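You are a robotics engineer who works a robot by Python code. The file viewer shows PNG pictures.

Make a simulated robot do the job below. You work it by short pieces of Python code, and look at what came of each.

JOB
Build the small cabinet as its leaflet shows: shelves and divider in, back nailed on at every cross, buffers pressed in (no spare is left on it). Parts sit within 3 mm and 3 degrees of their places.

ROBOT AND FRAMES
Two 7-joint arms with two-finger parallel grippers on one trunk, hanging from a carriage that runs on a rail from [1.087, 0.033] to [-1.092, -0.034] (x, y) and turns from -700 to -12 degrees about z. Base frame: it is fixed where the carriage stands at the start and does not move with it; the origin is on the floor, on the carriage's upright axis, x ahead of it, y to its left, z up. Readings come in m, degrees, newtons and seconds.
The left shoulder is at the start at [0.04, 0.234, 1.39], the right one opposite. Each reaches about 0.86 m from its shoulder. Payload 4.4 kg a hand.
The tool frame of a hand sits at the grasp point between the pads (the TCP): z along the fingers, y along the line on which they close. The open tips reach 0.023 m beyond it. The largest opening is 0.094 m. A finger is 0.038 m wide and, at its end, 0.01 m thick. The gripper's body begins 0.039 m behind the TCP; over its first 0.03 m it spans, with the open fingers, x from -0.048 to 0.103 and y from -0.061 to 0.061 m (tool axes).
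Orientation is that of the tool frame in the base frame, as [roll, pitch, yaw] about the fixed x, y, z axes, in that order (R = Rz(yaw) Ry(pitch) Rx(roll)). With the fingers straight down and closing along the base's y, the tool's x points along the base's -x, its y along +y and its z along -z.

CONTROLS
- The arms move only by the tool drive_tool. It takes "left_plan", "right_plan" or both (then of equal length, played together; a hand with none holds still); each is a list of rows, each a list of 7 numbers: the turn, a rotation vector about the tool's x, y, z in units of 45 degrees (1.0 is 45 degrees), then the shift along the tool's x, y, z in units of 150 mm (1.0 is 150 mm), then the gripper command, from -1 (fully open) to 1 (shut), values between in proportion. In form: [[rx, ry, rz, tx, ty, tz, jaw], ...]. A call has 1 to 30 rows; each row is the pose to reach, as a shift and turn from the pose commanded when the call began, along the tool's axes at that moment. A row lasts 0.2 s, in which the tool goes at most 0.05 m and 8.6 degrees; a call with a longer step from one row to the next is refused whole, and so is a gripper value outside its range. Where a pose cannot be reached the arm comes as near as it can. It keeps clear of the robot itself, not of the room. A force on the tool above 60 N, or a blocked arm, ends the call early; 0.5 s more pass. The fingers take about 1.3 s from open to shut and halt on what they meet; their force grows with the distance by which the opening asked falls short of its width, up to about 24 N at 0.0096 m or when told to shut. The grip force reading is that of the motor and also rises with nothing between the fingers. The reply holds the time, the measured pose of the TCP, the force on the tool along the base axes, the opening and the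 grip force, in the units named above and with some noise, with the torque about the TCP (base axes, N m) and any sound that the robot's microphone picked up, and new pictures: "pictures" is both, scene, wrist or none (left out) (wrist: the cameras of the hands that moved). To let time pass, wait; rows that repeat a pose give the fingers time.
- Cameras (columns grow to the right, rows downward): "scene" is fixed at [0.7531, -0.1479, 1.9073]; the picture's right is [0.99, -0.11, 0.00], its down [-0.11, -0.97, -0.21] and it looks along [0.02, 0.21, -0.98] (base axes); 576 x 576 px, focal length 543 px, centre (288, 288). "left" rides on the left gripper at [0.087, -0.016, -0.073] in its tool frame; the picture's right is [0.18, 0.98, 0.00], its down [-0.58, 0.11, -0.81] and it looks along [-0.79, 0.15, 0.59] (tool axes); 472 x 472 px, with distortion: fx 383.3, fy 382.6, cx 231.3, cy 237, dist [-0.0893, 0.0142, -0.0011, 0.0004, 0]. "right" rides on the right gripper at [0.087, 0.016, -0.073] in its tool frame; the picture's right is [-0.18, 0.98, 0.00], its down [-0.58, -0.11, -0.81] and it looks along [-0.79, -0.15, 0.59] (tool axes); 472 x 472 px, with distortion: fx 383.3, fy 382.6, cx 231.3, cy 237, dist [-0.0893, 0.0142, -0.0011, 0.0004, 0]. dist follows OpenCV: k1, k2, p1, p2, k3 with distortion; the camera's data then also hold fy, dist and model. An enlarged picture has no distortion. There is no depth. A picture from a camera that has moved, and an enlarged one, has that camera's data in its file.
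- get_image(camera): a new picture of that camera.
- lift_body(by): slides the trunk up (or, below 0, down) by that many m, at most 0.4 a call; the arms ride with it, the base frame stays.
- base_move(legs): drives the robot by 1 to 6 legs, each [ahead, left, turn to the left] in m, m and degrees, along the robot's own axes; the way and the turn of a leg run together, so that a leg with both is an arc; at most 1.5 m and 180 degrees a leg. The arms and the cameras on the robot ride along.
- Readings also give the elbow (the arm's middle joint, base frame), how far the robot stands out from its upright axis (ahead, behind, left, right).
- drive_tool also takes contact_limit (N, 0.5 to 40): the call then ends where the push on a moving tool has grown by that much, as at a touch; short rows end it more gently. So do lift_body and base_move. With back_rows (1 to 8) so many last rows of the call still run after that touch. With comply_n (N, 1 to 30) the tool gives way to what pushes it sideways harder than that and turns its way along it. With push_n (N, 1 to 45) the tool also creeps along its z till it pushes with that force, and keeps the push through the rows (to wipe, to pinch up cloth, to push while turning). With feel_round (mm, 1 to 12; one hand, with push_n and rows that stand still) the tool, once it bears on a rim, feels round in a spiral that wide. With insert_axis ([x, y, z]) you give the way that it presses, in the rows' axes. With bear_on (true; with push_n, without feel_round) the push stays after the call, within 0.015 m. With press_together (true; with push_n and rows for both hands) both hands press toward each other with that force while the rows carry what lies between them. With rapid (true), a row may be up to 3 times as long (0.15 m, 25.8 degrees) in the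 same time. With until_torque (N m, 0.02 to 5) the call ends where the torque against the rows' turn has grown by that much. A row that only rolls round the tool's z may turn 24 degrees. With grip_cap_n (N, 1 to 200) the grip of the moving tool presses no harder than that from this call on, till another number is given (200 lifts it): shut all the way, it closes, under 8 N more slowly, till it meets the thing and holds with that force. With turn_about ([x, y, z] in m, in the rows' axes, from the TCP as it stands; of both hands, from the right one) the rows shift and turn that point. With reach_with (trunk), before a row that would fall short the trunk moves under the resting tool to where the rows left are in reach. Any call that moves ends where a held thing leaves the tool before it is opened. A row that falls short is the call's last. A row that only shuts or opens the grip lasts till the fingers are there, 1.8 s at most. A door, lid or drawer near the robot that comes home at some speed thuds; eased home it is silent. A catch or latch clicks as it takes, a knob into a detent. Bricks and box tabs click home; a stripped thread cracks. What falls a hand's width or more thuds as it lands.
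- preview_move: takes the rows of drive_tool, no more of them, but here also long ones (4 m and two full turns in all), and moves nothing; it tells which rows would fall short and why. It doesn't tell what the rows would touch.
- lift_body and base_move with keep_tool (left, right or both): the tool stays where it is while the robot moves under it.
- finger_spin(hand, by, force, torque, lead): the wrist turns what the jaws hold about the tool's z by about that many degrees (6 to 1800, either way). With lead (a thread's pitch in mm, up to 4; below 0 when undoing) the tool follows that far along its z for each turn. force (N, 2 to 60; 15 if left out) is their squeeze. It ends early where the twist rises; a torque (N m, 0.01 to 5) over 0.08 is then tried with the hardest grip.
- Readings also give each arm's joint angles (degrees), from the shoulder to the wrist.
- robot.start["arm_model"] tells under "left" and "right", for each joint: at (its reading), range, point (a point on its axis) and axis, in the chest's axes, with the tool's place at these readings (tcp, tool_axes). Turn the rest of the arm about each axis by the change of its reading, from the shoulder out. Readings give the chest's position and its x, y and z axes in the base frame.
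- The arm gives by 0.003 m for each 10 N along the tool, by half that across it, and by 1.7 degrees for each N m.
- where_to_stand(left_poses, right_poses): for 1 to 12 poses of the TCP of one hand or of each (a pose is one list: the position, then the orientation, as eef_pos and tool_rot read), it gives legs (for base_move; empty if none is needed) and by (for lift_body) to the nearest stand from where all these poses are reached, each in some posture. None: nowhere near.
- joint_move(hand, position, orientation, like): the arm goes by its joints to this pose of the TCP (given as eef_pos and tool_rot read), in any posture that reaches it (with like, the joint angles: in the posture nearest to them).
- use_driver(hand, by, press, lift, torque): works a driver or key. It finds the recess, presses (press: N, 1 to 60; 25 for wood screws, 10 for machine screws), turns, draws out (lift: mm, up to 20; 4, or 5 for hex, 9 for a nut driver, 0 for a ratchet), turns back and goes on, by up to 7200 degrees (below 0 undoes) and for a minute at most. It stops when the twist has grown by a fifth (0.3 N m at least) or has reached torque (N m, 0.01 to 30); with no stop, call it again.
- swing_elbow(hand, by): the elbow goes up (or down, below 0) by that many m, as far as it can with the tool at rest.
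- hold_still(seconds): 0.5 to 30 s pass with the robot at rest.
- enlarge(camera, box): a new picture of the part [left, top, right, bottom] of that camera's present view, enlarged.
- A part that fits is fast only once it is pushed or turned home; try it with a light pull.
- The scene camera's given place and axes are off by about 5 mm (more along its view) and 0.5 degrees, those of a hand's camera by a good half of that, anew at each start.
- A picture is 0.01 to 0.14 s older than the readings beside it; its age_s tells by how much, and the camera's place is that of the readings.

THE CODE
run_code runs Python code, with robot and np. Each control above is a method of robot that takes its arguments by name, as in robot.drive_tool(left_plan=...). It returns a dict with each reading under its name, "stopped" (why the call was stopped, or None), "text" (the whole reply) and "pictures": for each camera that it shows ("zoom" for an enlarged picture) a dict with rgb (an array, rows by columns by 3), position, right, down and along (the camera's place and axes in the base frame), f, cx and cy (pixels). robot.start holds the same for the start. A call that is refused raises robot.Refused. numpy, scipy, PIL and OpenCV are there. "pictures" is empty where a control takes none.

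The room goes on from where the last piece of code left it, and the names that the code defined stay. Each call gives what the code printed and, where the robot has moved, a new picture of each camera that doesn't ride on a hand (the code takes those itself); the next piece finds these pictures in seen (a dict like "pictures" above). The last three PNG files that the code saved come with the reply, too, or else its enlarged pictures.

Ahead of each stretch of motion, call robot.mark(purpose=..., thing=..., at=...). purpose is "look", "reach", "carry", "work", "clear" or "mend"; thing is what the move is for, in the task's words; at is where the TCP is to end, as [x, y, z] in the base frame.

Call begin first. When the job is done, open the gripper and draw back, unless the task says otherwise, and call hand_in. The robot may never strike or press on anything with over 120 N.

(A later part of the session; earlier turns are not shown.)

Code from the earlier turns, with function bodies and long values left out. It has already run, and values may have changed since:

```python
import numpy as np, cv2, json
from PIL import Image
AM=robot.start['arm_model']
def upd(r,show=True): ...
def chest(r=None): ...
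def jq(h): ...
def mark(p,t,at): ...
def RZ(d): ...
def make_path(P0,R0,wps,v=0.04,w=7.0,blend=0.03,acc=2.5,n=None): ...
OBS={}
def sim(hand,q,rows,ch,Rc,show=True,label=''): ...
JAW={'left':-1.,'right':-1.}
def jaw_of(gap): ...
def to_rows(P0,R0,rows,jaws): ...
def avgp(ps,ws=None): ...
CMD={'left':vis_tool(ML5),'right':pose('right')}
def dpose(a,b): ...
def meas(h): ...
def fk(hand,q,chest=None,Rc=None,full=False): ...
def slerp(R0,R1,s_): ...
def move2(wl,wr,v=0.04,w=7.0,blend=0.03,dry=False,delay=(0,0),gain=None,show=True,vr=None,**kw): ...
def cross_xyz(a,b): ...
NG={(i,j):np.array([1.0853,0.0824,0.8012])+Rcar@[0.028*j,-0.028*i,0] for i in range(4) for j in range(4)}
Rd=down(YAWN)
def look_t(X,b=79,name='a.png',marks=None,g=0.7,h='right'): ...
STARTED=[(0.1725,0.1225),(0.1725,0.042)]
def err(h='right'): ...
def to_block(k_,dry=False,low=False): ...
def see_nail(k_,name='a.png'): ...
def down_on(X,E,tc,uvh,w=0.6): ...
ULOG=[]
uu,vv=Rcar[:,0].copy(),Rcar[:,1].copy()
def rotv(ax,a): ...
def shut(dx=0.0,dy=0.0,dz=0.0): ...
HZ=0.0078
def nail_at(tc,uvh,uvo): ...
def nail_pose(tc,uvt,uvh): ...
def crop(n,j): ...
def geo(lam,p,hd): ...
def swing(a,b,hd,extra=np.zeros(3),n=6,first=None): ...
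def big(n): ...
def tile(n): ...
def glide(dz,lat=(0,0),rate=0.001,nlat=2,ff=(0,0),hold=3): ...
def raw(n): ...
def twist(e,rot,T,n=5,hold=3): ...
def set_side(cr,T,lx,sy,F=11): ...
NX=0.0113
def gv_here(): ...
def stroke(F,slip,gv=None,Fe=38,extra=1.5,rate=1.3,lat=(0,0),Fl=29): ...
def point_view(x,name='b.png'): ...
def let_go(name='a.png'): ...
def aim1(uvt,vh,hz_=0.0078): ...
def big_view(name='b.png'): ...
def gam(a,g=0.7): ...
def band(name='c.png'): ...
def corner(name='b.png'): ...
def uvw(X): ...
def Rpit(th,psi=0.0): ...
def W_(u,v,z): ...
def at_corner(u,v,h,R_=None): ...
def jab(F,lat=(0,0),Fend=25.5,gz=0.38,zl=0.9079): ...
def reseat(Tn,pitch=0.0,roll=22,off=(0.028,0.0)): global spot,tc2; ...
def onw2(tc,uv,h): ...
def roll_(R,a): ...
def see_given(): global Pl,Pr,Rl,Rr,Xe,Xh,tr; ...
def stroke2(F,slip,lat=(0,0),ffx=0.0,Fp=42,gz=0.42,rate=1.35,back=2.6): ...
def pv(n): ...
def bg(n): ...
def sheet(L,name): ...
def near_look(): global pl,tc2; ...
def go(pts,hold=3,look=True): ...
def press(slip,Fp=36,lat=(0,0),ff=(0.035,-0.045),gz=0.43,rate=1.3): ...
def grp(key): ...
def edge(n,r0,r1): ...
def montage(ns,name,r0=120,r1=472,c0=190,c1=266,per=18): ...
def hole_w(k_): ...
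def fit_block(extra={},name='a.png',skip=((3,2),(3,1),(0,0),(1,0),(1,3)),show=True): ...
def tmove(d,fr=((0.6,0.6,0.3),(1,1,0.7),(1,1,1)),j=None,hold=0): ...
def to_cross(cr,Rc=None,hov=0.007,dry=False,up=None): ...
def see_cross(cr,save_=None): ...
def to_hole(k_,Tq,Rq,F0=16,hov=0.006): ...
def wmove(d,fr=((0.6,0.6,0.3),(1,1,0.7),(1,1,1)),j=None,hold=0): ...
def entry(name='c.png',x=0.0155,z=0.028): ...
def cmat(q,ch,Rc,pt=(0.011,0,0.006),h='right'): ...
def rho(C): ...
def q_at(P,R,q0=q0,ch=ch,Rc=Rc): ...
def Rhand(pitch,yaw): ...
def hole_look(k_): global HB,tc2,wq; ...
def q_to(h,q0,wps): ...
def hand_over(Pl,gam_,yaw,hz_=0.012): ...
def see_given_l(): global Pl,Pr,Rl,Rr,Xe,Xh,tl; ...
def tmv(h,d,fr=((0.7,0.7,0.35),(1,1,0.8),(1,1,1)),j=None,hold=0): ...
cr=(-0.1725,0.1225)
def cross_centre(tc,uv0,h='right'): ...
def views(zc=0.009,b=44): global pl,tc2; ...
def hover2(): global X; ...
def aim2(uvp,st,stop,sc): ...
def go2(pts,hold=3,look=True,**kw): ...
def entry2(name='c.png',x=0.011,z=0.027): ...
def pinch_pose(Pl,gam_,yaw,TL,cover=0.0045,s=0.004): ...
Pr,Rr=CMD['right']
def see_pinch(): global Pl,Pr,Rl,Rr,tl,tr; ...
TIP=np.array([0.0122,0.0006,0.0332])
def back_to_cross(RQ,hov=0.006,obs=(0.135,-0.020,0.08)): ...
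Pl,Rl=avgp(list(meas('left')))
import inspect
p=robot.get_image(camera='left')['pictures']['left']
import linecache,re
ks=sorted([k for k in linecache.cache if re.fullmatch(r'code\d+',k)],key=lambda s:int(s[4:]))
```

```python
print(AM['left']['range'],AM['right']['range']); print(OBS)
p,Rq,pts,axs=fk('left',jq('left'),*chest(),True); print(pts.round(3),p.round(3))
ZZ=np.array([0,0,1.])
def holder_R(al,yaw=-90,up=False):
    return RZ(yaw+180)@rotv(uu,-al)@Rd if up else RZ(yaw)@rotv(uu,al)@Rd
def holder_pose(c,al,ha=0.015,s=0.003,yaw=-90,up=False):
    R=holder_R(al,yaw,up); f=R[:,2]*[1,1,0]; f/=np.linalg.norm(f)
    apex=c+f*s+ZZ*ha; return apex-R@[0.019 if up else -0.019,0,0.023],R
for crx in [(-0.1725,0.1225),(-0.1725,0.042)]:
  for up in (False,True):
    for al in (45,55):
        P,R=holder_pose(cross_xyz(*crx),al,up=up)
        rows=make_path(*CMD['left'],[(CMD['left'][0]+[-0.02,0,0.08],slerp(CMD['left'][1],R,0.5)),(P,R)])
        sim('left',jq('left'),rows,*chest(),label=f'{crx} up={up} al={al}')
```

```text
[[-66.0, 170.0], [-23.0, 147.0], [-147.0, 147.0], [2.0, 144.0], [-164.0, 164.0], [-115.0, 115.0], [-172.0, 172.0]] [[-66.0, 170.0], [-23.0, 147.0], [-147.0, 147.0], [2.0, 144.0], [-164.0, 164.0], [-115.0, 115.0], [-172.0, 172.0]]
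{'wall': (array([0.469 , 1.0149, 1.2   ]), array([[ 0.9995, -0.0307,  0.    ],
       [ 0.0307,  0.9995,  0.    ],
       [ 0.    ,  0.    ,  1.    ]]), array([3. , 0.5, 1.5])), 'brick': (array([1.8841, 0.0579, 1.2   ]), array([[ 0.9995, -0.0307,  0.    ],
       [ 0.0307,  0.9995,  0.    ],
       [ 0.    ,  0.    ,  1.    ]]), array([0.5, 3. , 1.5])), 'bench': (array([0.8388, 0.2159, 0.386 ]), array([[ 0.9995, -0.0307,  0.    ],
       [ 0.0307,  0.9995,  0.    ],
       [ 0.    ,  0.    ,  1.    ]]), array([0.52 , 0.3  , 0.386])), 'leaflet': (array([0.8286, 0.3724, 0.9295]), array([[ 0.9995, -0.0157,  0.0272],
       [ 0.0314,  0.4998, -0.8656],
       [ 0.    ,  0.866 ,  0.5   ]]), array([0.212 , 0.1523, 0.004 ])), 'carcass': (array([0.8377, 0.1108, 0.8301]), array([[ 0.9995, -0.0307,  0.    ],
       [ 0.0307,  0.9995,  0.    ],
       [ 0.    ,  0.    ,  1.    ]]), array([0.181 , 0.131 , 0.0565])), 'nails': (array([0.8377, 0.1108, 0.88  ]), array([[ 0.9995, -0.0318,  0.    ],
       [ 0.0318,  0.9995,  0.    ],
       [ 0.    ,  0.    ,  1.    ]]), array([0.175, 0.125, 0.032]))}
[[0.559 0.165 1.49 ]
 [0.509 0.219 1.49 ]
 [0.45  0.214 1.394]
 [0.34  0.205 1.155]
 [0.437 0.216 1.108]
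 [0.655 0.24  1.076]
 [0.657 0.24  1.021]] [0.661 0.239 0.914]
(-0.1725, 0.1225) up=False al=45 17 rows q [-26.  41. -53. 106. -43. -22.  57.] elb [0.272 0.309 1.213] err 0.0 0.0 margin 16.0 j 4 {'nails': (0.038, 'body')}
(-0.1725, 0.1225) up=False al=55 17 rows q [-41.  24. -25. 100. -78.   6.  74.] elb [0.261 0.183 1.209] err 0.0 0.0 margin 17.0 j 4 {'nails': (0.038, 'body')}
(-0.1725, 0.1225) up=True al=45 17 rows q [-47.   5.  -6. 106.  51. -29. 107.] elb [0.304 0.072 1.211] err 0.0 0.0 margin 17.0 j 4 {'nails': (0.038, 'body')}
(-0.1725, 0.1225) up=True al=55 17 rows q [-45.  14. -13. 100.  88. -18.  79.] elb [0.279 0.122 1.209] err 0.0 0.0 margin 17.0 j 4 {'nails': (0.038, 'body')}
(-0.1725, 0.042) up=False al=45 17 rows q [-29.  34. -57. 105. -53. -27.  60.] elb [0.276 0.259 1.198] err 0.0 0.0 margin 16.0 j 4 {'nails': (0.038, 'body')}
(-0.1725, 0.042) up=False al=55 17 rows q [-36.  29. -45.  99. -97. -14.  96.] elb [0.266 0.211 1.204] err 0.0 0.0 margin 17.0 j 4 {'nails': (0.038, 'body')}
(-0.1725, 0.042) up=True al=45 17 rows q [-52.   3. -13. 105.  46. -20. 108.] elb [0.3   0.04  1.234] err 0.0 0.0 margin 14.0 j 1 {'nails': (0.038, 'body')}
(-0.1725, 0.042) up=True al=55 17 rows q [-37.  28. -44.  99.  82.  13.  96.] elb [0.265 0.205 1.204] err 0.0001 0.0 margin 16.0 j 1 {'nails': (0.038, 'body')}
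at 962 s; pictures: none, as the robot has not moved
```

```python
def presser_R(be,yaw=90): return RZ(yaw)@rotv(uu,be)@Rd
def regrip_poses(Tw,ga,TL,al=48,ha=0.016,s=0.004,cover=0.0045,sr=0.004,extra=5):
    Rl=holder_R(ga); Pl=Tw-Rl@TL; Rg=presser_R(90-ga+extra); Pg=Tw-Rg@[-0.019+cover,0,0.023-sr]
    R2=holder_R(ga+al); n=Rl[:,2]; f=-Rl[:,0]; P2=Tw-n*ha+f*s-R2@[-0.019,0,0.023]
    return (Pl,Rl),(Pg,Rg),(P2,R2)
TL=np.array([0.0125,0.0005,0.0292]); ch,Rc=chest()
for Tw,ga in [(np.array([0.675,0.19,1.03]),15),(np.array([0.70,0.19,1.03]),15),(np.array([0.70,0.19,1.01]),25)]:
    A_,B_,C_=regrip_poses(Tw,ga,TL)
    print(Tw,ga)
    rows=make_path(*CMD['left'],[(CMD['left'][0]+[0,0,0.03],CMD['left'][1]),A_]); q1=sim('left',jq('left'),rows,ch,Rc,label=' L1')
    rows=make_path(*A_,[C_]); q2=sim('left',q1,rows,ch,Rc,label=' L2')
    rows=make_path(*C_,[holder_pose(cross_xyz(*cr),48)]); q3=sim('left',q2,rows,ch,Rc,label=' L3')
    rows=make_path(*CMD['right'],[B_]); q4=sim('right',jq('right'),rows,ch,Rc,label=' R1')
    Rp=presser_R(8); rows=make_path(*B_,[(cross_xyz(*cr)+ZZ*0.03-Rp@[-0.015,0,0.023],Rp)]); sim('right',q4,rows,ch,Rc,label=' R2')
```

```text
[0.675 0.19  1.03 ] 15
 L1 17 rows q [ -8.  36. -65. 140.  -1. -91.  30.] elb [0.353 0.341 1.171] err 0.0 0.0 margin 4.0 j 4 {'nails': (0.043, 'body')}
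 L2 10 rows q [-37.  45. -50. 126. -73. -23.  77.] elb [0.228 0.298 1.253] err 0.0 0.0 margin 4.0 j 4 {}
 L3 7 rows q [-24.  42. -55. 104. -56. -21.  71.] elb [0.275 0.316 1.212] err 0.0 0.0 margin 19.0 j 4 {}
 R1 10 rows q [  27.   17.  -88.   88.  117.  -58. -103.] elb [ 1.006 -0.07   1.163] err 0.0 0.0 margin 40.0 j 2 {'carcass': (0.03, 'cam'), 'nails': (0.005, 'cam')}
 R2 13 rows q [  43.   -4. -117.   89.   45.  -67.  -28.] elb [0.97  0.079 1.207] err 0.0 0.0 margin 19.0 j 2 {'carcass': (0.031, 'cam'), 'nails': (0.006, 'cam')}
[0.7  0.19 1.03] 15
 L1 17 rows q [ -5.  32. -65. 138.   1. -93.  29.] elb [0.379 0.339 1.158] err 0.0 0.0 margin 6.0 j 4 {'nails': (0.043, 'body')}
 L2 10 rows q [-32.  43. -53. 126. -64. -25.  69.] elb [0.245 0.3   1.234] err 0.0 0.0 margin 6.0 j 4 {}
 L3 7 rows q [-25.  42. -54. 104. -56. -20.  70.] elb [0.274 0.313 1.212] err 0.0 0.0 margin 19.0 j 4 {}
 R1 10 rows q [  28.   19.  -87.   88.  119.  -60. -104.] elb [ 1.018 -0.074  1.17 ] err 0.0 0.0 margin 42.0 j 2 {'carcass': (0.03, 'cam'), 'nails': (0.005, 'cam')}
 R2 13 rows q [  43.   -4. -117.   89.   45.  -67.  -28.] elb [0.97  0.079 1.208] err 0.0 0.0 margin 19.0 j 2 {'carcass': (0.031, 'cam'), 'nails': (0.006, 'cam')}
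[0.7  0.19 1.01] 25
 L1 17 rows q [ -9.  37. -66. 135.  -7. -76.  32.] elb [0.343 0.343 1.176] err 0.0 0.0 margin 9.0 j 4 {'nails': (0.043, 'body')}
 L2 10 rows q [ -34.   40.  -49.  115. -112.  -21.  115.] elb [0.248 0.278 1.226] err 0.0004 0.1 margin 9.0 j 4 {}
 L3 7 rows q [ -46.   12.  -11.  104. -123.   22.  107.] elb [0.284 0.105 1.211] err 0.006 1.1 margin 19.0 j 1 {}
 R1 8 rows q [ 31.  19. -92.  90. 110. -55. -97.] elb [ 1.03  -0.066  1.179] err 0.0 0.0 margin 42.0 j 2 {'carcass': (0.031, 'cam'), 'nails': (0.006, 'cam')}
 R2 12 rows q [  42.   -3. -116.   89.   44.  -68.  -29.] elb [0.969 0.075 1.204] err 0.0 0.0 margin 20.0 j 2 {'carcass': (0.032, 'cam'), 'nails': (0.007, 'cam')}
at 962 s; pictures: none, as the robot has not moved
```

```python
Tw=np.array([0.70,0.19,1.03]); A_,B_,C_=regrip_poses(Tw,15,TL)
P,R=CMD['left']; Bpre=(B_[0]-B_[1][:,2]*0.004+B_[1][:,0]*0.0045,B_[1])
wl=[(P+[0,0,0.025],R),(A_[0]+[-0.012,0.008,-0.02],slerp(R,A_[1],0.75)),A_]
wr=[(Bpre[0]-B_[1][:,2]*0.035+[0,0,-0.005],slerp(CMD['right'][1],B_[1],0.9),jaw_of(0.012)),Bpre]
move2(wl,wr,blend=0.015,delay=(0,6),v=0.03,vr=0.02,dry=True)
```

```text
sim left 17 rows q [ -5.  32. -66. 138.   1. -93.  30.] elb [0.379 0.34  1.158] err 0.0 0.0 margin 6.0 j 4 {'nails': (0.041, 'body')}
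sim right 17 rows q [  29.   19.  -88.   87.  120.  -61. -105.] elb [ 1.02  -0.074  1.171] err 0.0 0.0 margin 42.0 j 2 {'carcass': (0.027, 'cam'), 'nails': (0.001, 'cam')}
arm to arm 0.054
every row is in reach
at 962 s; pictures: scene
```

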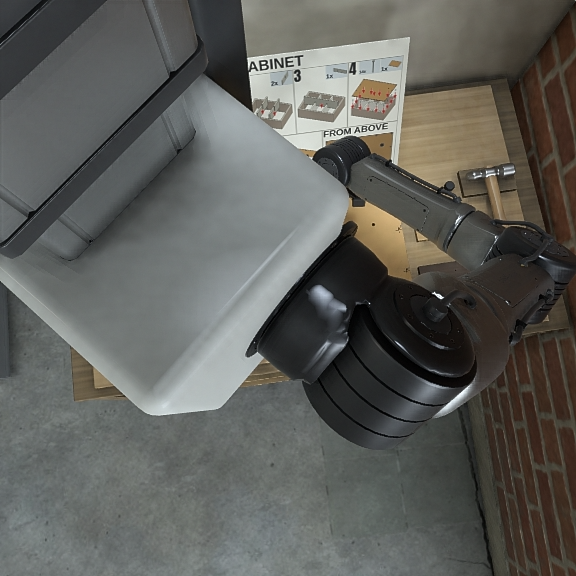

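```python
mark('mend','nail',A_[0])
r=move2(wl,wr,blend=0.015,delay=(0,6),v=0.03,vr=0.02,pictures='none',show=False,gain=0); print(r['stopped'],r['left_finger_gap'],r['left_contact_force'],r['right_contact_force'],jq('left'),jq('right'))
print(err('left')*1000,err('right')*1000)
see_pinch()
```

```text
None 0.0023 [-0.2, 0.6, 0.5] [-0.7, -0.1, 0.3] [ -4.8  32.3 -65.  137.7   1.6 -92.9  29.1] [  28.2   18.9  -86.9   86.7  118.8  -61.3 -105. ]
[-0.3994  0.9842  0.0163] [-0.5926 -0.2302  0.9653]
right corners in left [[13.7938  5.7868 28.5908]
 [13.7899 -6.2131 28.6283]] point in right [-18.5146  -0.7109  21.6639]
at 965 s; pictures: scene, a.png, b.png
```

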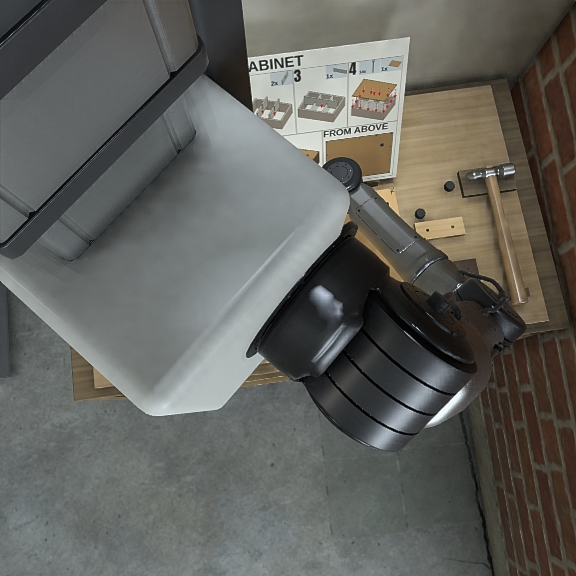

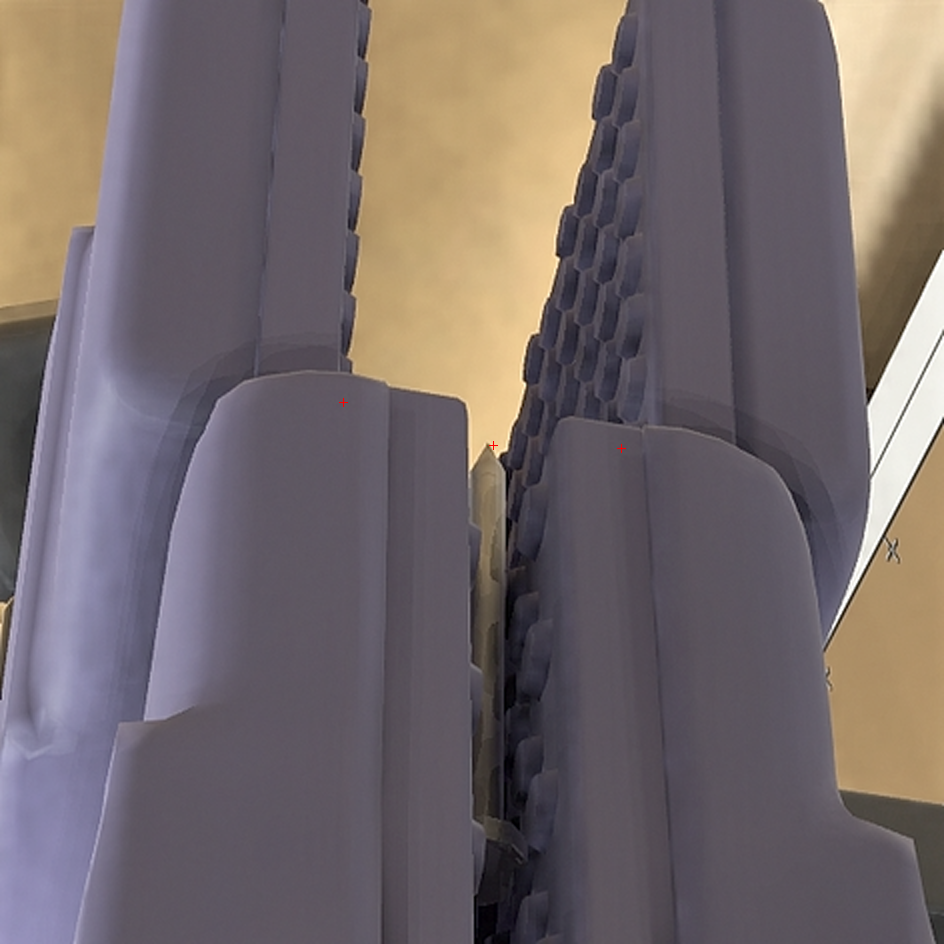

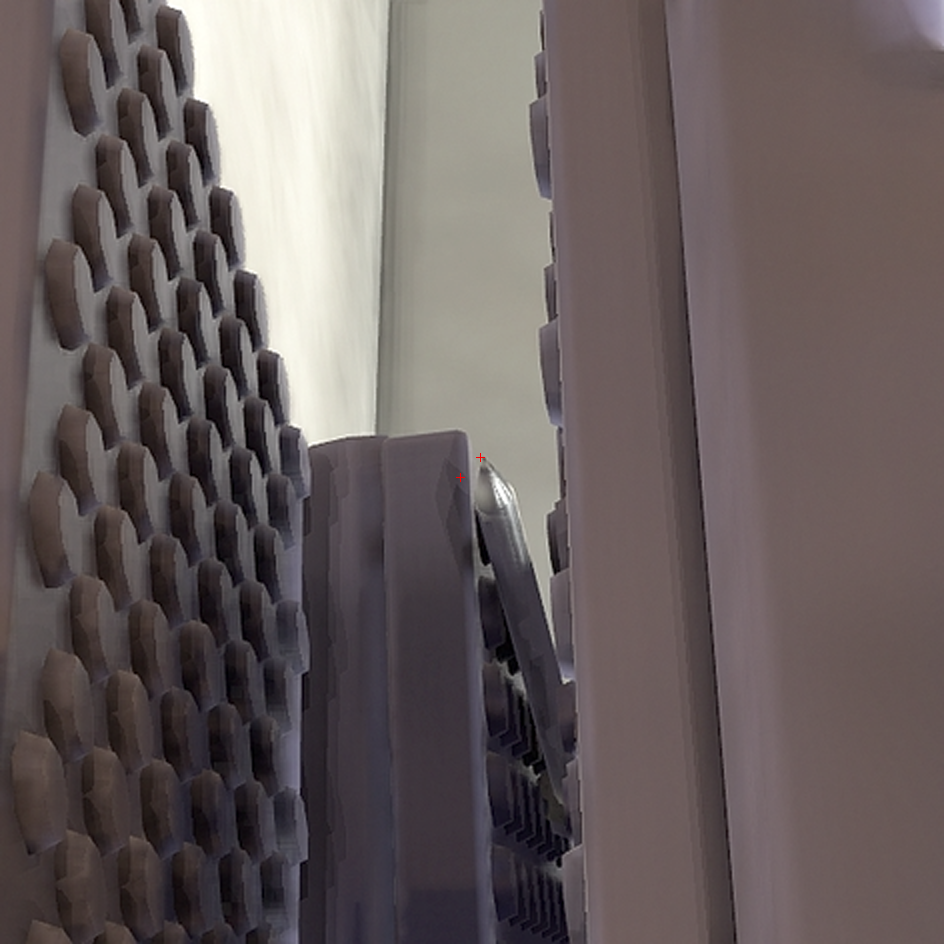

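```python
mark('mend','nail',B_[0]); r=tmv('right',(-4.0,-0.7,3.2)); see_pinch()
```

```text
F [0.1, 0.3, 0.0] gap 0.0125 err [-0.3 -0.5  1.4] 
right corners in left [[16.7874  6.6871 24.4102]
 [16.7616 -5.3129 24.4363]] point in right [-14.5819   0.2066  18.3565]
at 966 s; pictures: scene, a.png, b.png
```

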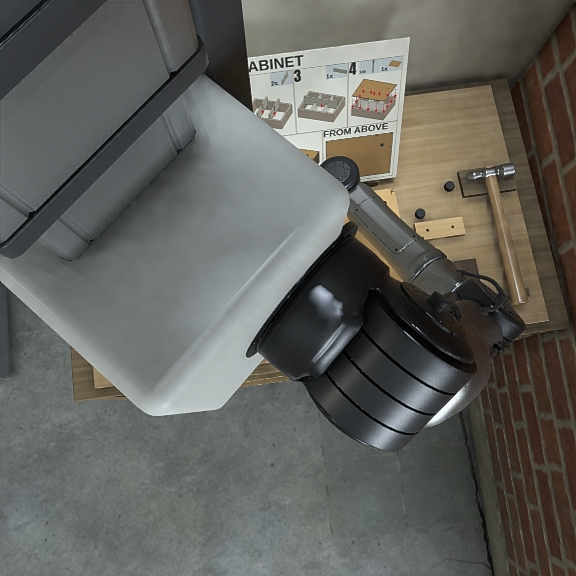

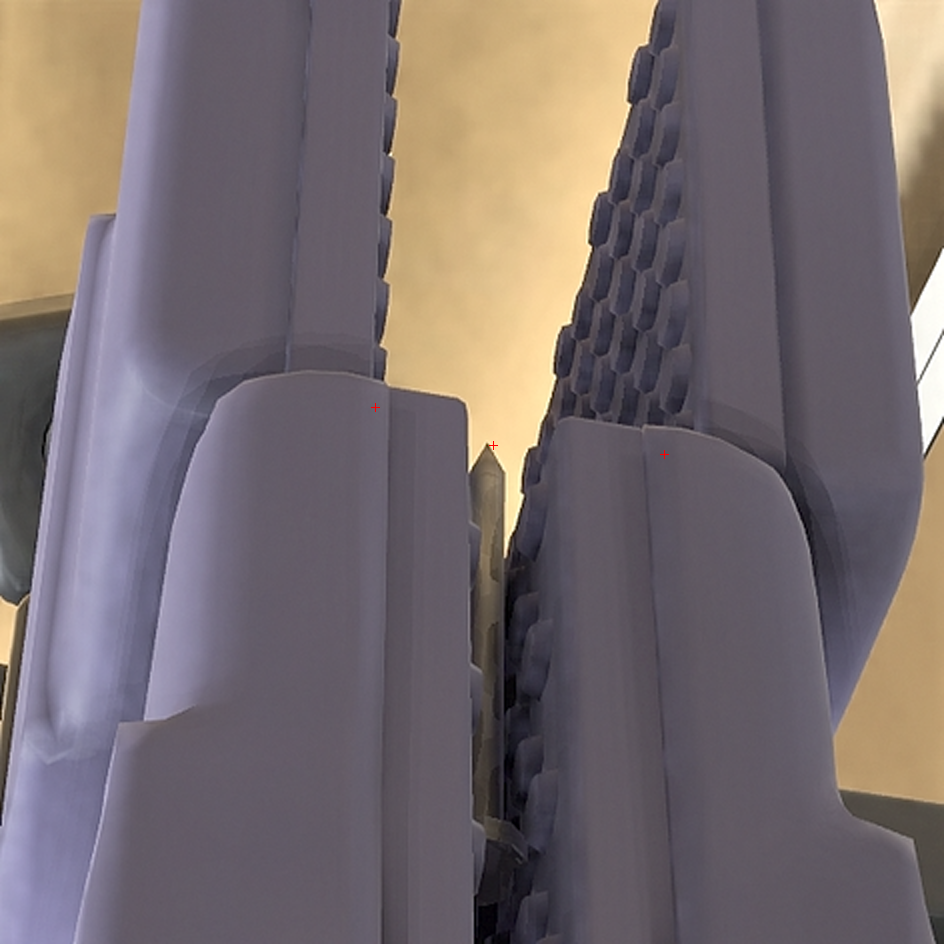

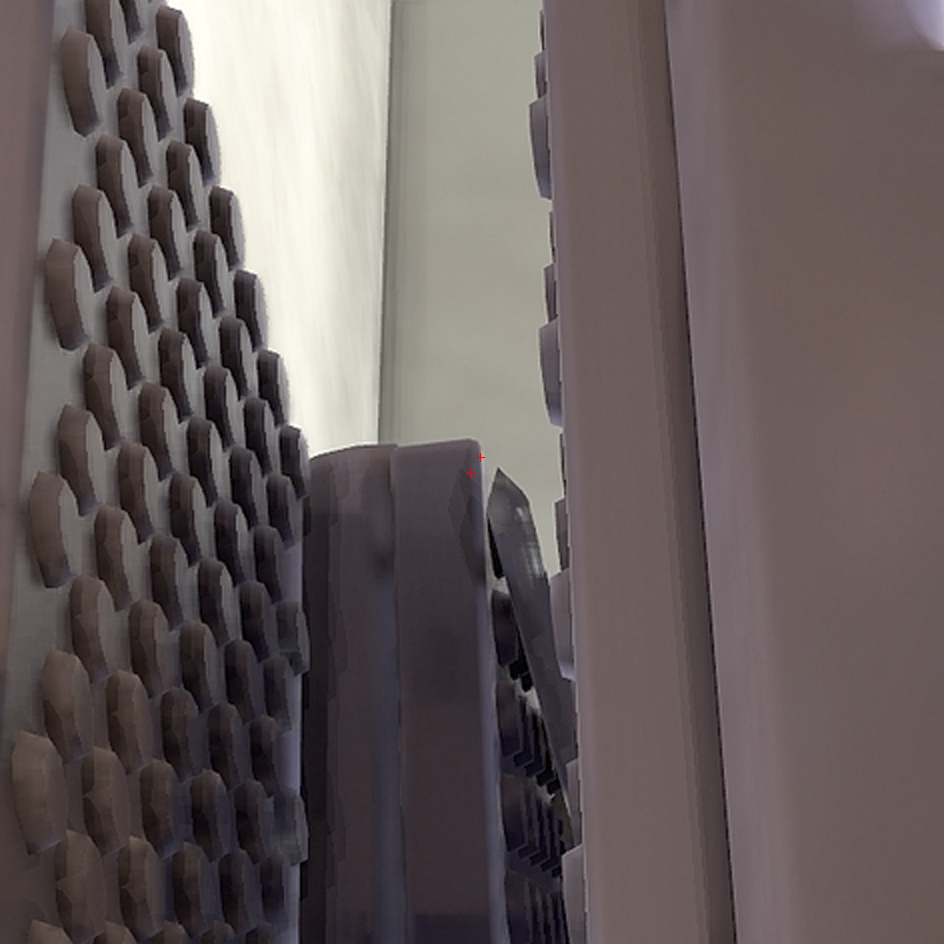

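```python
r=shut(0,0.9,0); print(r['left_contact_force'],r['left_finger_gap']); see_pinch()
```

```text
shut 0.0003 23.1 [0.7, -2.3, 0.9]
[-0.3, 2.9, 0.7] 0.0023
right corners in left [[17.0477  5.7033 23.9035]
 [17.0132 -6.2966 23.9355]] point in right [-14.1062  -0.7695  18.0501]
at 968 s; pictures: scene, a.png, b.png
```

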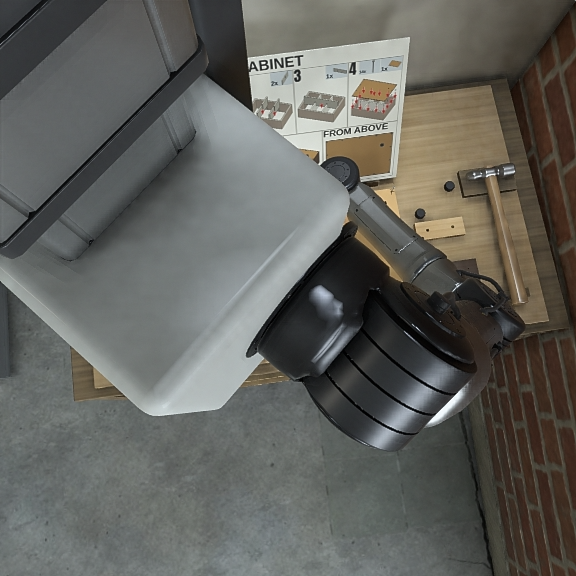

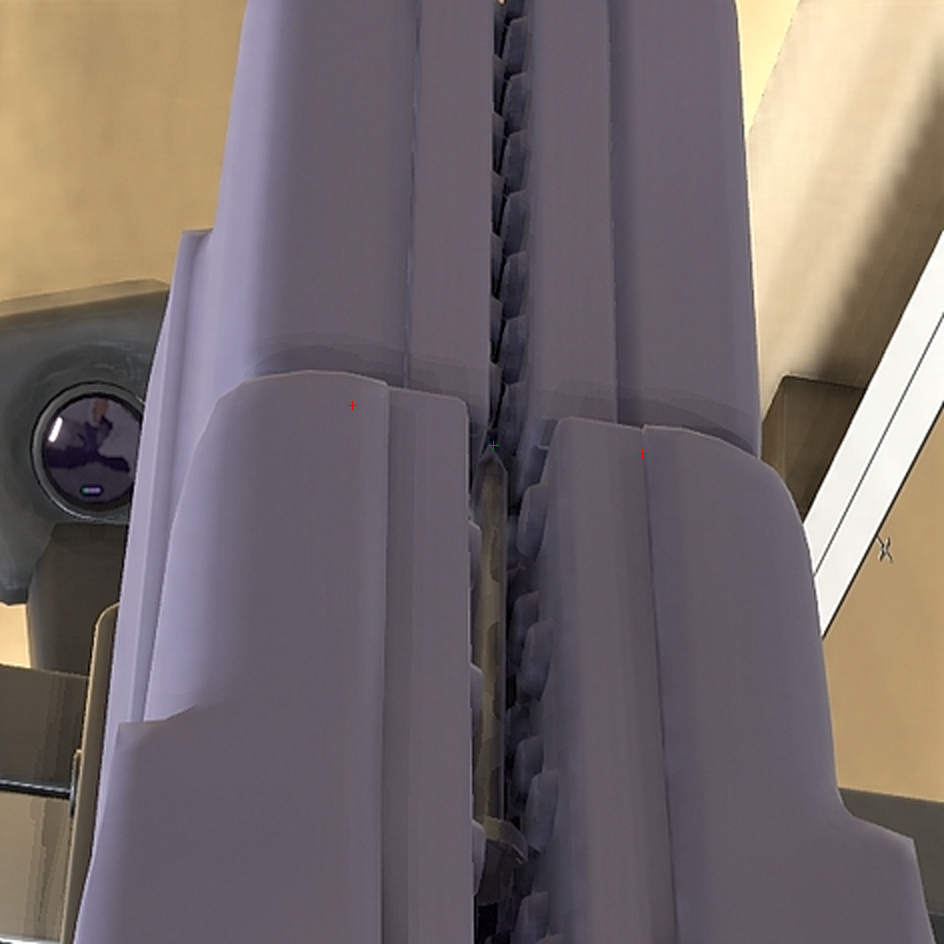

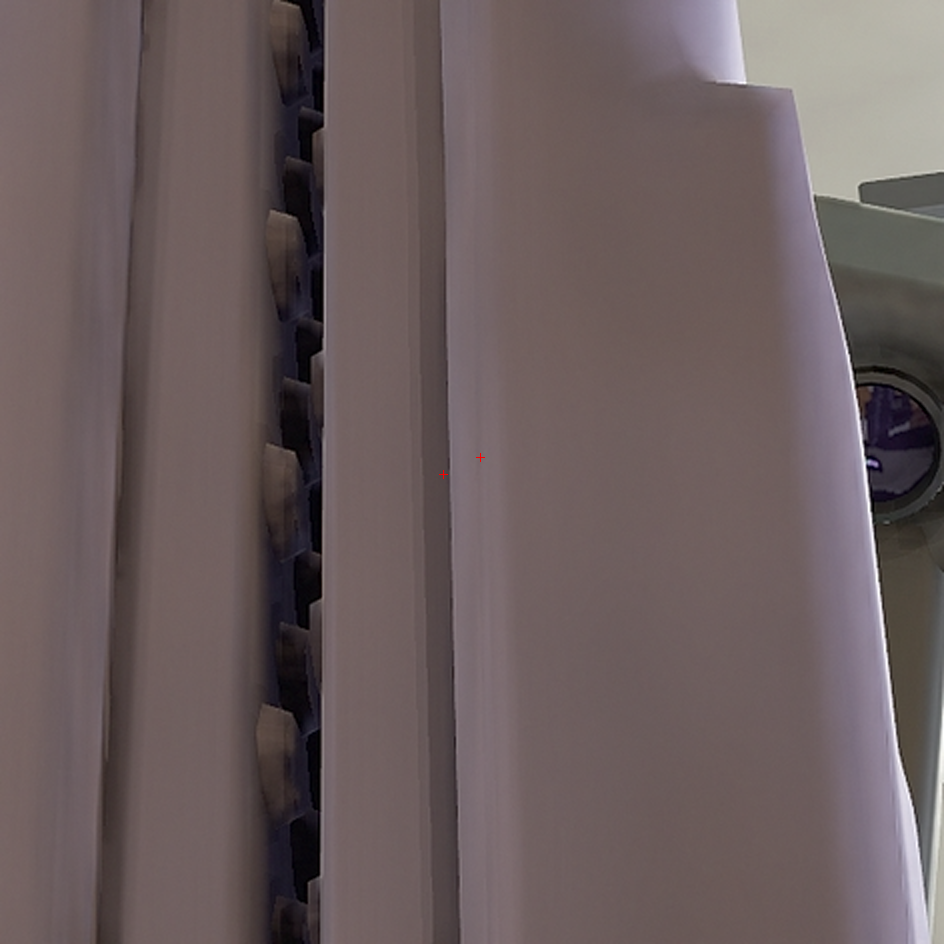

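```python
tip_r=np.array([-0.0142,0,0.0182]); n_r=Rr.T@Rl[:,2]; n_r[1]=0; n_r/=np.linalg.norm(n_r); print(n_r)
def corner_target(Pr,Rr,al=48,ha=0.0175,s=0.0035):
    T=Pr+Rr@tip_r; n=Rr@n_r; y=-Rr[:,1]; f=np.cross(n,y); f*=np.sign(f@(-Rr[:,2])); a=np.radians(al)
    z=n*np.cos(a)+f*np.sin(a); R2=np.stack([np.cross(y,z),y,z],1); return T-n*ha+f*s-R2@[-0.019,0,0.023],R2,n,f
P2,R2,n_,f_=corner_target(Pr,Rr); P,R=CMD['left']
print(dpose((P2,R2),C_))
wps=[(P-n_*0.008,R),((P+P2)/2-n_*0.010-f_*0.003,slerp(R,R2,0.5)),(P2-n_*0.003-f_*0.003,R2)]
rows=make_path(P,R,wps,0.02,7,0.006)
def rect(P,R): return np.array([P+R@[x,0,z] for x in np.linspace(-0.019,0.019,20) for z in (0.023,0.01)])
for x in rows:
    Q=(rect(x[0],x[1])-Pr)@Rr; print(round(float(np.hypot(np.maximum(-0.019-Q[:,0],0),np.maximum(Q[:,2]-0.023,0)).min()*1000),1),end=' ')
sim('left',jq('left'),rows,*chest())
```

```text
[ 0.9966  0.     -0.0819]
(array([-0.9,  0.6,  1.3]), array([0.06, 0.17, 0.28]))
4.9 8.2 6.1 5.3 5.4 4.7 4.3 5.3 6.2 6.7  10 rows q [-33.  44. -53. 126. -65. -25.  70.] elb [0.243 0.304 1.239] err 0.0 0.0 margin 4.0 j 4 {}
at 968 s; pictures: none, as the robot has not moved
```

```python
mark('mend','nail',P2)
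j=jaw_of(0.014); rows=[(P,R,0)]+rows
r=robot.drive_tool(left_plan=[[0,0,0,0,0,0,j]],pictures='none'); upd(r,False); JAW['left']=j
tl=look_t([0.011,0,0.018],118,'c.png',g=0.8,marks=[TL,[0.0122,0.0005,0.0031]],h='left'); print(r['right_finger_gap'],r['right_contact_force'])
r=robot.drive_tool(left_plan=to_rows(P,R,rows[1:],[j]*(len(rows)-1)),pictures='none'); upd(r,False); CMD['left']=rows[-1][:2]
print(r['stopped'],r['right_finger_gap'],r['left_contact_force'],r['right_contact_force'],jq('left'))
def see_corner():
    global Pl,Rl,Pr,Rr,tl,Tl_,nl_
    Pl,Rl=avgp(list(meas('left'))); Pr,Rr=avgp(list(meas('right')))
    Tl_=Rl.T@(Pr+Rr@tip_r-Pl); nl_=Rl.T@Rr@n_r; a=np.array([-0.019,0,0.023])-Tl_; fl=np.array([-nl_[2],0,nl_[0]])
    print('tip in left',(Tl_*1000).round(1),'dir',nl_.round(3),'ha',round(-a@nl_*1000,1),'s',round(a@fl*1000,1),'err',(err('left')*1000).round(1))
    tl=look_t(Tl_-nl_*0.013,118,'a.png',g=0.7,marks=[Tl_,Tl_-nl_*0.0262,Tl_-nl_*0.016],h='left')
see_corner(); look_t([-0.02,0,0.02],150,'b.png',g=0.8,marks=[],h='right')
```

```text
0.0003 [0.4, -0.1, -0.7]
None 0.0003 [-0.1, 0.1, 0.4] [-0.5, -0.6, 1.0] [-32.3  44.1 -53.1 126.5 -63.8 -25.8  68.8]
tip in left [-3.4 -0.2 36.4] dir [ 0.74  -0.001  0.673] ha 20.5 s 0.6 err [-0.5  0.2  0.3]
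Traceback (most recent call last):
  File "code642", line 14, in <module>
    see_corner(); look_t([-0.02,0,0.02],150,'b.png',g=0.8,marks=[],h='right')
                  ~~~~~~^^^^^^^^^^^^^^^^^^^^^^^^^^^^^^^^^^^^^^^^^^^^^^^^^^^^^
  File "code107", line 4, in look_t
    tc=tzoom(h,np.array(X),b); tc['rgb0']=tc['rgb']; tc['rgb']=np.clip((tc['rgb']/255.)**g*255,0,255).astype(np.uint8); show_t(tc,marks if marks is not None else [X],name); return tc
                                                                                                                        ~~~~~~^^^^^^^^^^^^^^^^^^^^^^^^^^^^^^^^^^^^^^^^^^^^^
  File "code86", line 13, in show_t
    for u,v in proj(tc,X): cv2.drawMarker(im,(int((u+.5)*s),int((v+.5)*s)),(255,0,0),cv2.MARKER_CROSS,9,1)
               ~~~~^^^^^^
  File "code5", line 16, in proj
    X=np.atleast_2d(X); c=(X-np.array(p['position']))@camR(p)
                           ~^~~~~~~~~~~~~~~~~~~~~~~~
ValueError: operands could not be broadcast together with shapes (1,0) (3,)
at 971 s; pictures: scene, c.png, a.png
```

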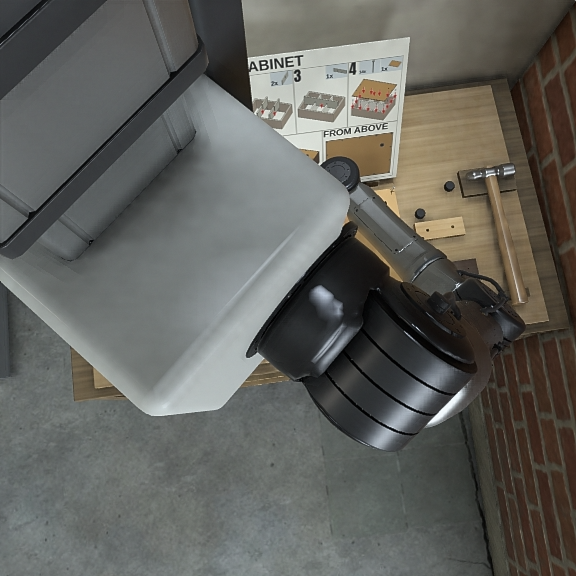

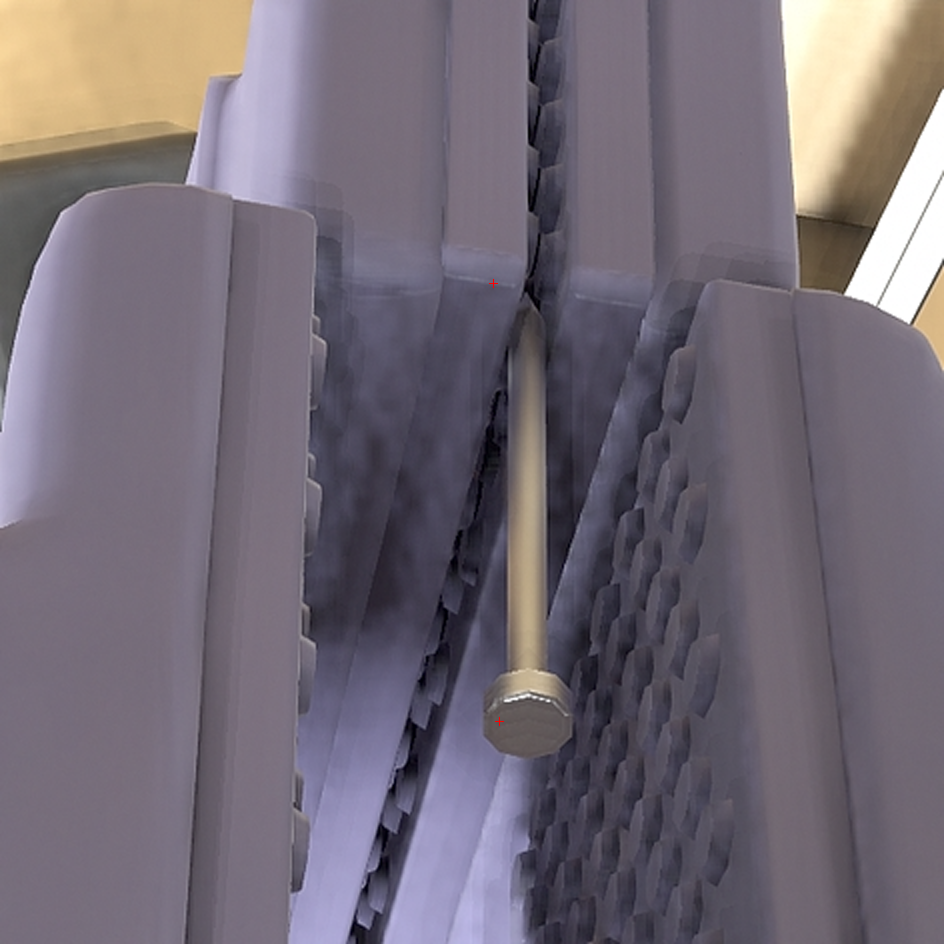

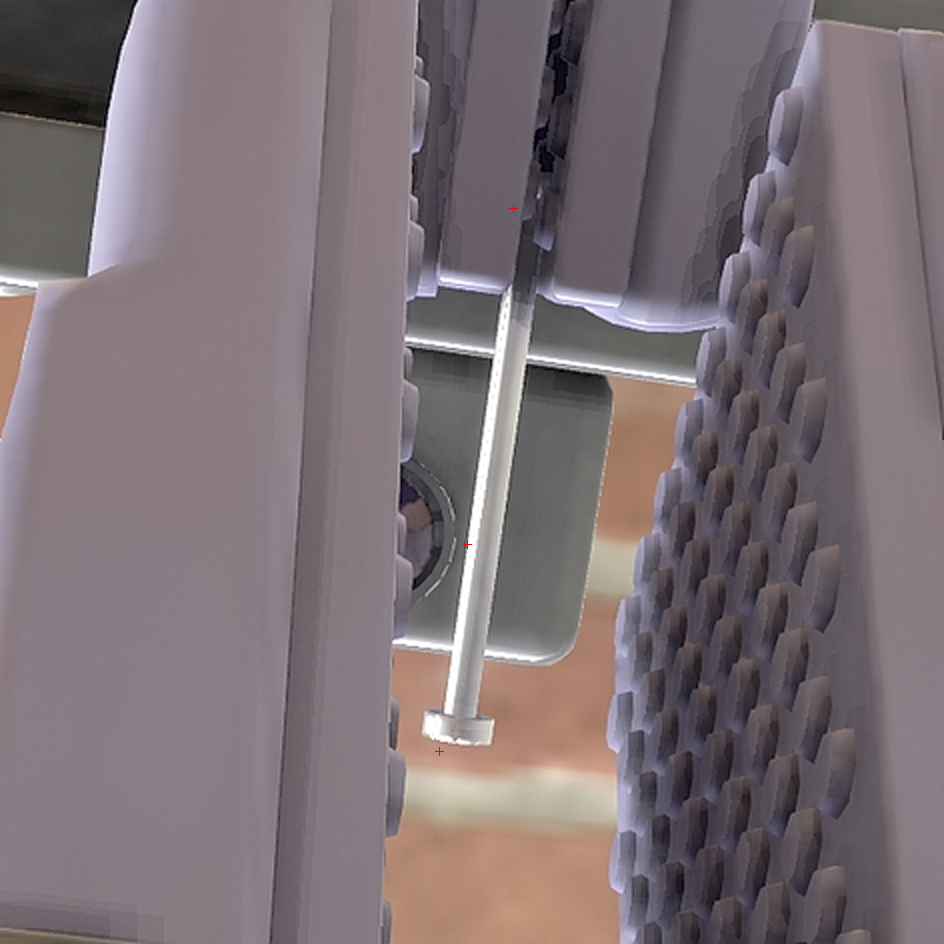

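```python
tip_r=tip_r+n_r*0.0004
r=tmv('left',(0.7,0.2,4.9),j=jaw_of(0.010)); see_corner()
```

```text
F [0.1, 0.1, -0.3] gap 0.0103 err [-1.6  0.3  0.7] 
tip in left [-2.6 -0.6 31.3] dir [ 0.739 -0.001  0.673] ha 17.7 s 4.9 err [-1.6  0.3  0.7]
at 972 s; pictures: scene, a.png
```

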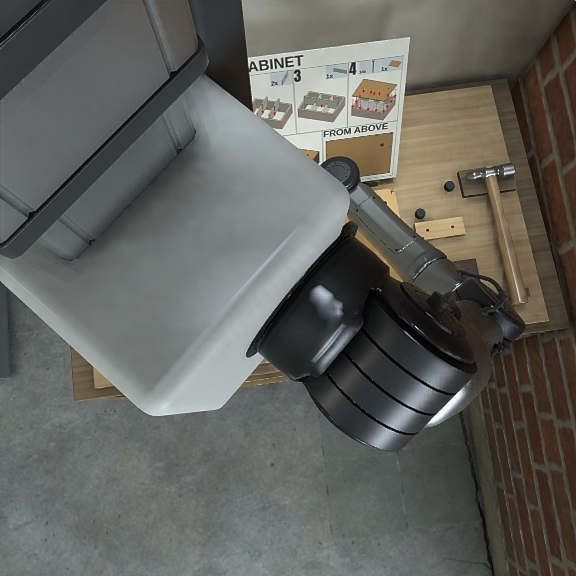

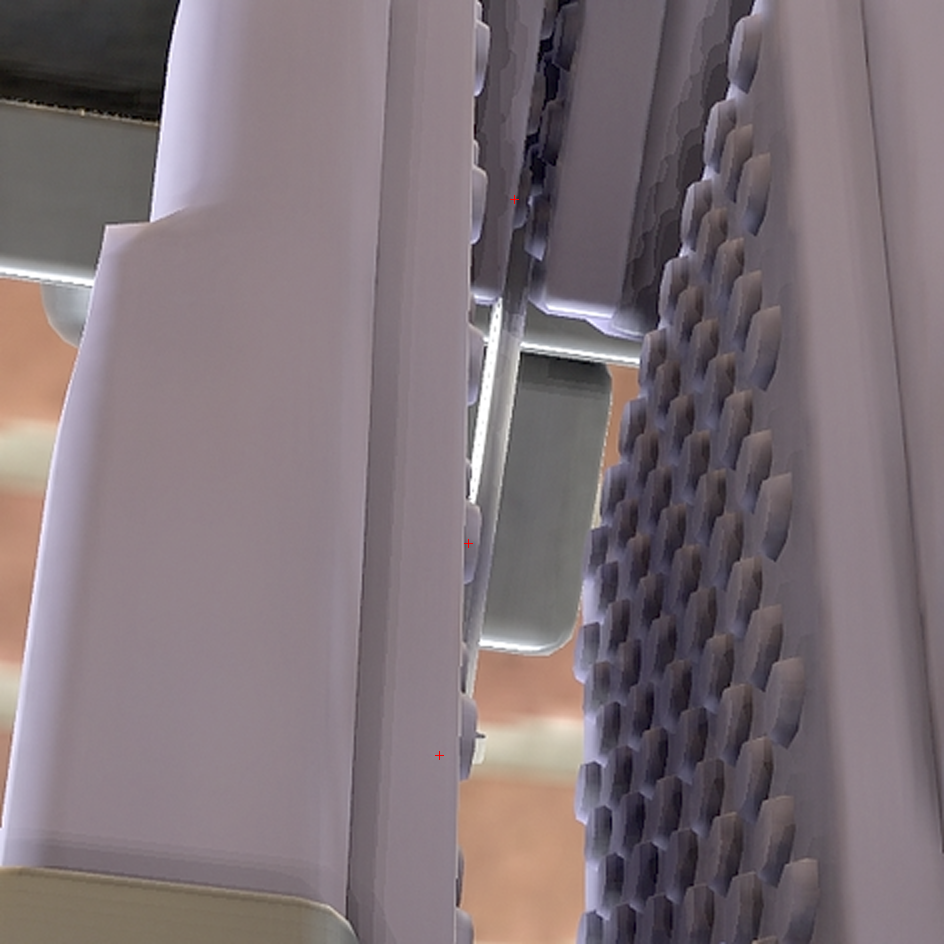

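```python
r=tmv('left',(1.9,-0.4,0.1),fr=((1,1,1),))
r=robot.drive_tool(left_plan=[[0,0,0,0,0,0,1]]*2,grip_cap_n=200,pictures='none'); upd(r,False); JAW['left']=1.0
print(r['left_finger_gap'],r['left_grasp_force'],r['left_contact_force'],r['right_contact_force'],r['right_finger_gap']); see_corner()
```

```text
F [-0.6, 0.3, 0.5] gap 0.0103 err [-1.5  1.1  0.1] 
0.0006 24.2 [-0.4, -1.0, 0.0] [0.3, 0.0, -0.2] 0.0003
tip in left [-4.7 -0.7 31.8] dir [ 0.74  -0.     0.673] ha 16.5 s 3.1 err [-1.5  0.9  0.1]
at 974 s; pictures: scene, a.png
```

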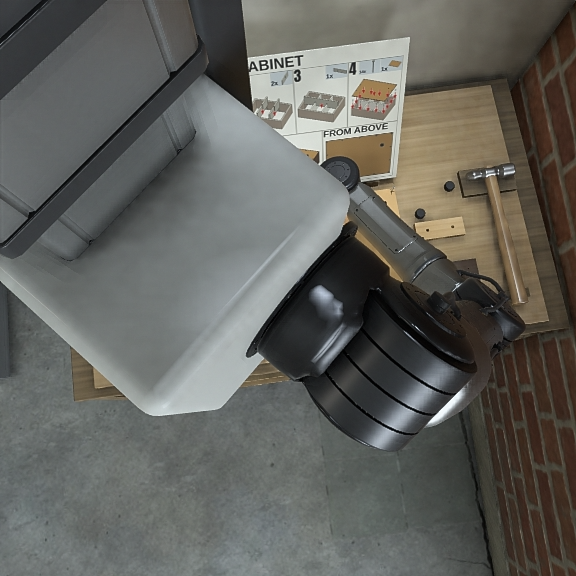

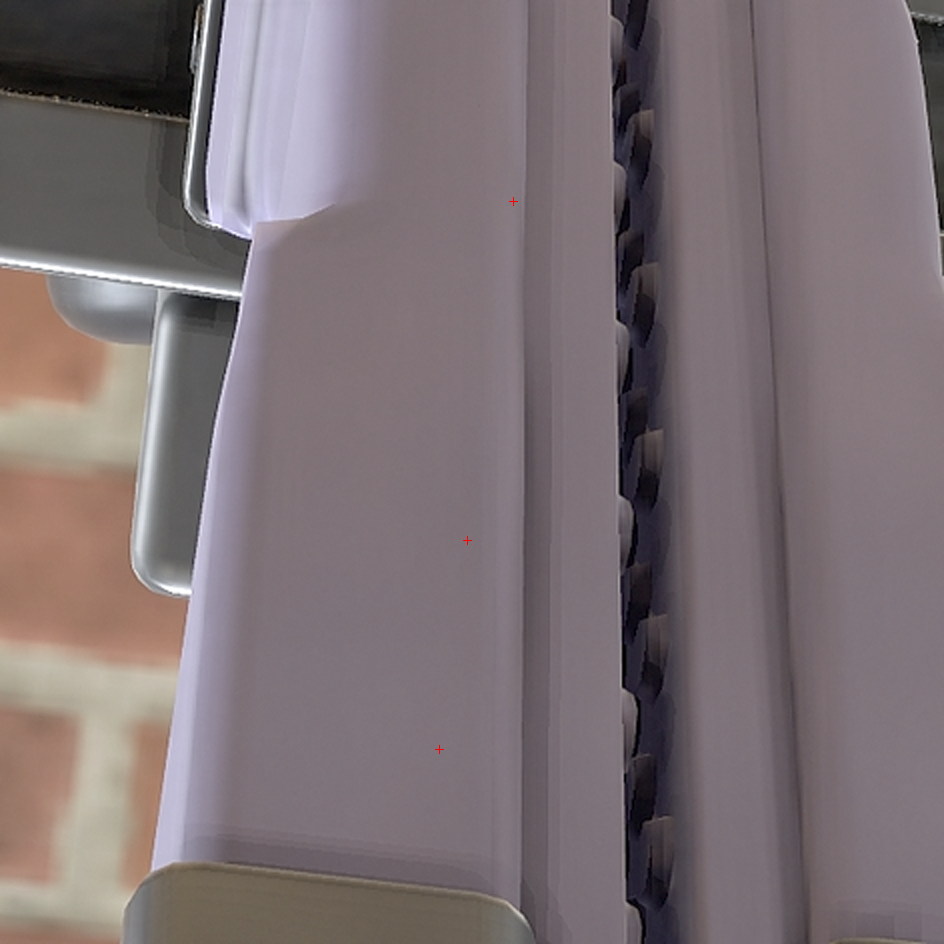

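```python
TH=np.array([-0.0045,0,0.032]); NH=np.array([0.74,0,0.673])
r=robot.drive_tool(right_plan=[[0,0,0,0,0,0,jaw_of(0.020)]],pictures='none'); upd(r,False); JAW['right']=jaw_of(0.020); print(r['left_finger_gap'])
Pl,Rl=avgp(list(meas('left'))); Pr,Rr=avgp(list(meas('right')))
mk=[Rr.T@(Pl+Rl@x-Pr) for x in (TH,TH-NH*0.0262,np.array([-0.019,0,0.023]))]
tr=look_t(mk[2],118,'b.png',g=0.7,marks=mk,h='right')
def plan_two(cr,al,be=8,hov=0.003,up=0.014,yaw=-90,off=(0,0.001,0)):
    c=cross_xyz(*cr)+off; Rh=holder_R(al,yaw); Ph=c+ZZ*hov-Rh@TH
    Rp=presser_R(be,yaw+180); Pp=c+ZZ*(0.0262+up)-Rp@[-0.014,0,0.023]
    return (Ph,Rh),(Pp,Rp)
H_,Q_=plan_two(cr,np.degrees(np.arctan2(NH[0],NH[2])))
Pl,Rl=CMD['left']; Pr,Rr=CMD['right']
wl=[(Pl+[-0.022,0.012,-0.008],Rl),(H_[0]+[-0.003,0,0.05],H_[1]),(H_[0]+[-0.001,0,0.012],H_[1]),H_]
wr=[(Pr-Rr[:,2]*0.012+[0,0,0.002],Rr),(Q_[0]+[0.04,-0.012,0.07],slerp(Rr,Q_[1],0.55)),(Q_[0]+[0.008,0,0.02],Q_[1]),Q_]
move2(wl,wr,blend=0.012,delay=(0,0),v=0.02,vr=0.025,dry=True)
```

```text
0.0006
sim left 15 rows q [-25.  42. -54. 106. -53. -21.  68.] elb [0.273 0.317 1.215] err 0.0 0.0 margin 19.0 j 4 {}
sim right 15 rows q [  44.   -4. -116.   91.   45.  -68.  -28.] elb [0.973 0.082 1.212] err 0.0 0.0 margin 19.0 j 2 {'carcass': (0.032, 'cam'), 'nails': (0.006, 'cam')}
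arm to arm 0.018
every row is in reach
at 975 s; pictures: scene, b.png
```

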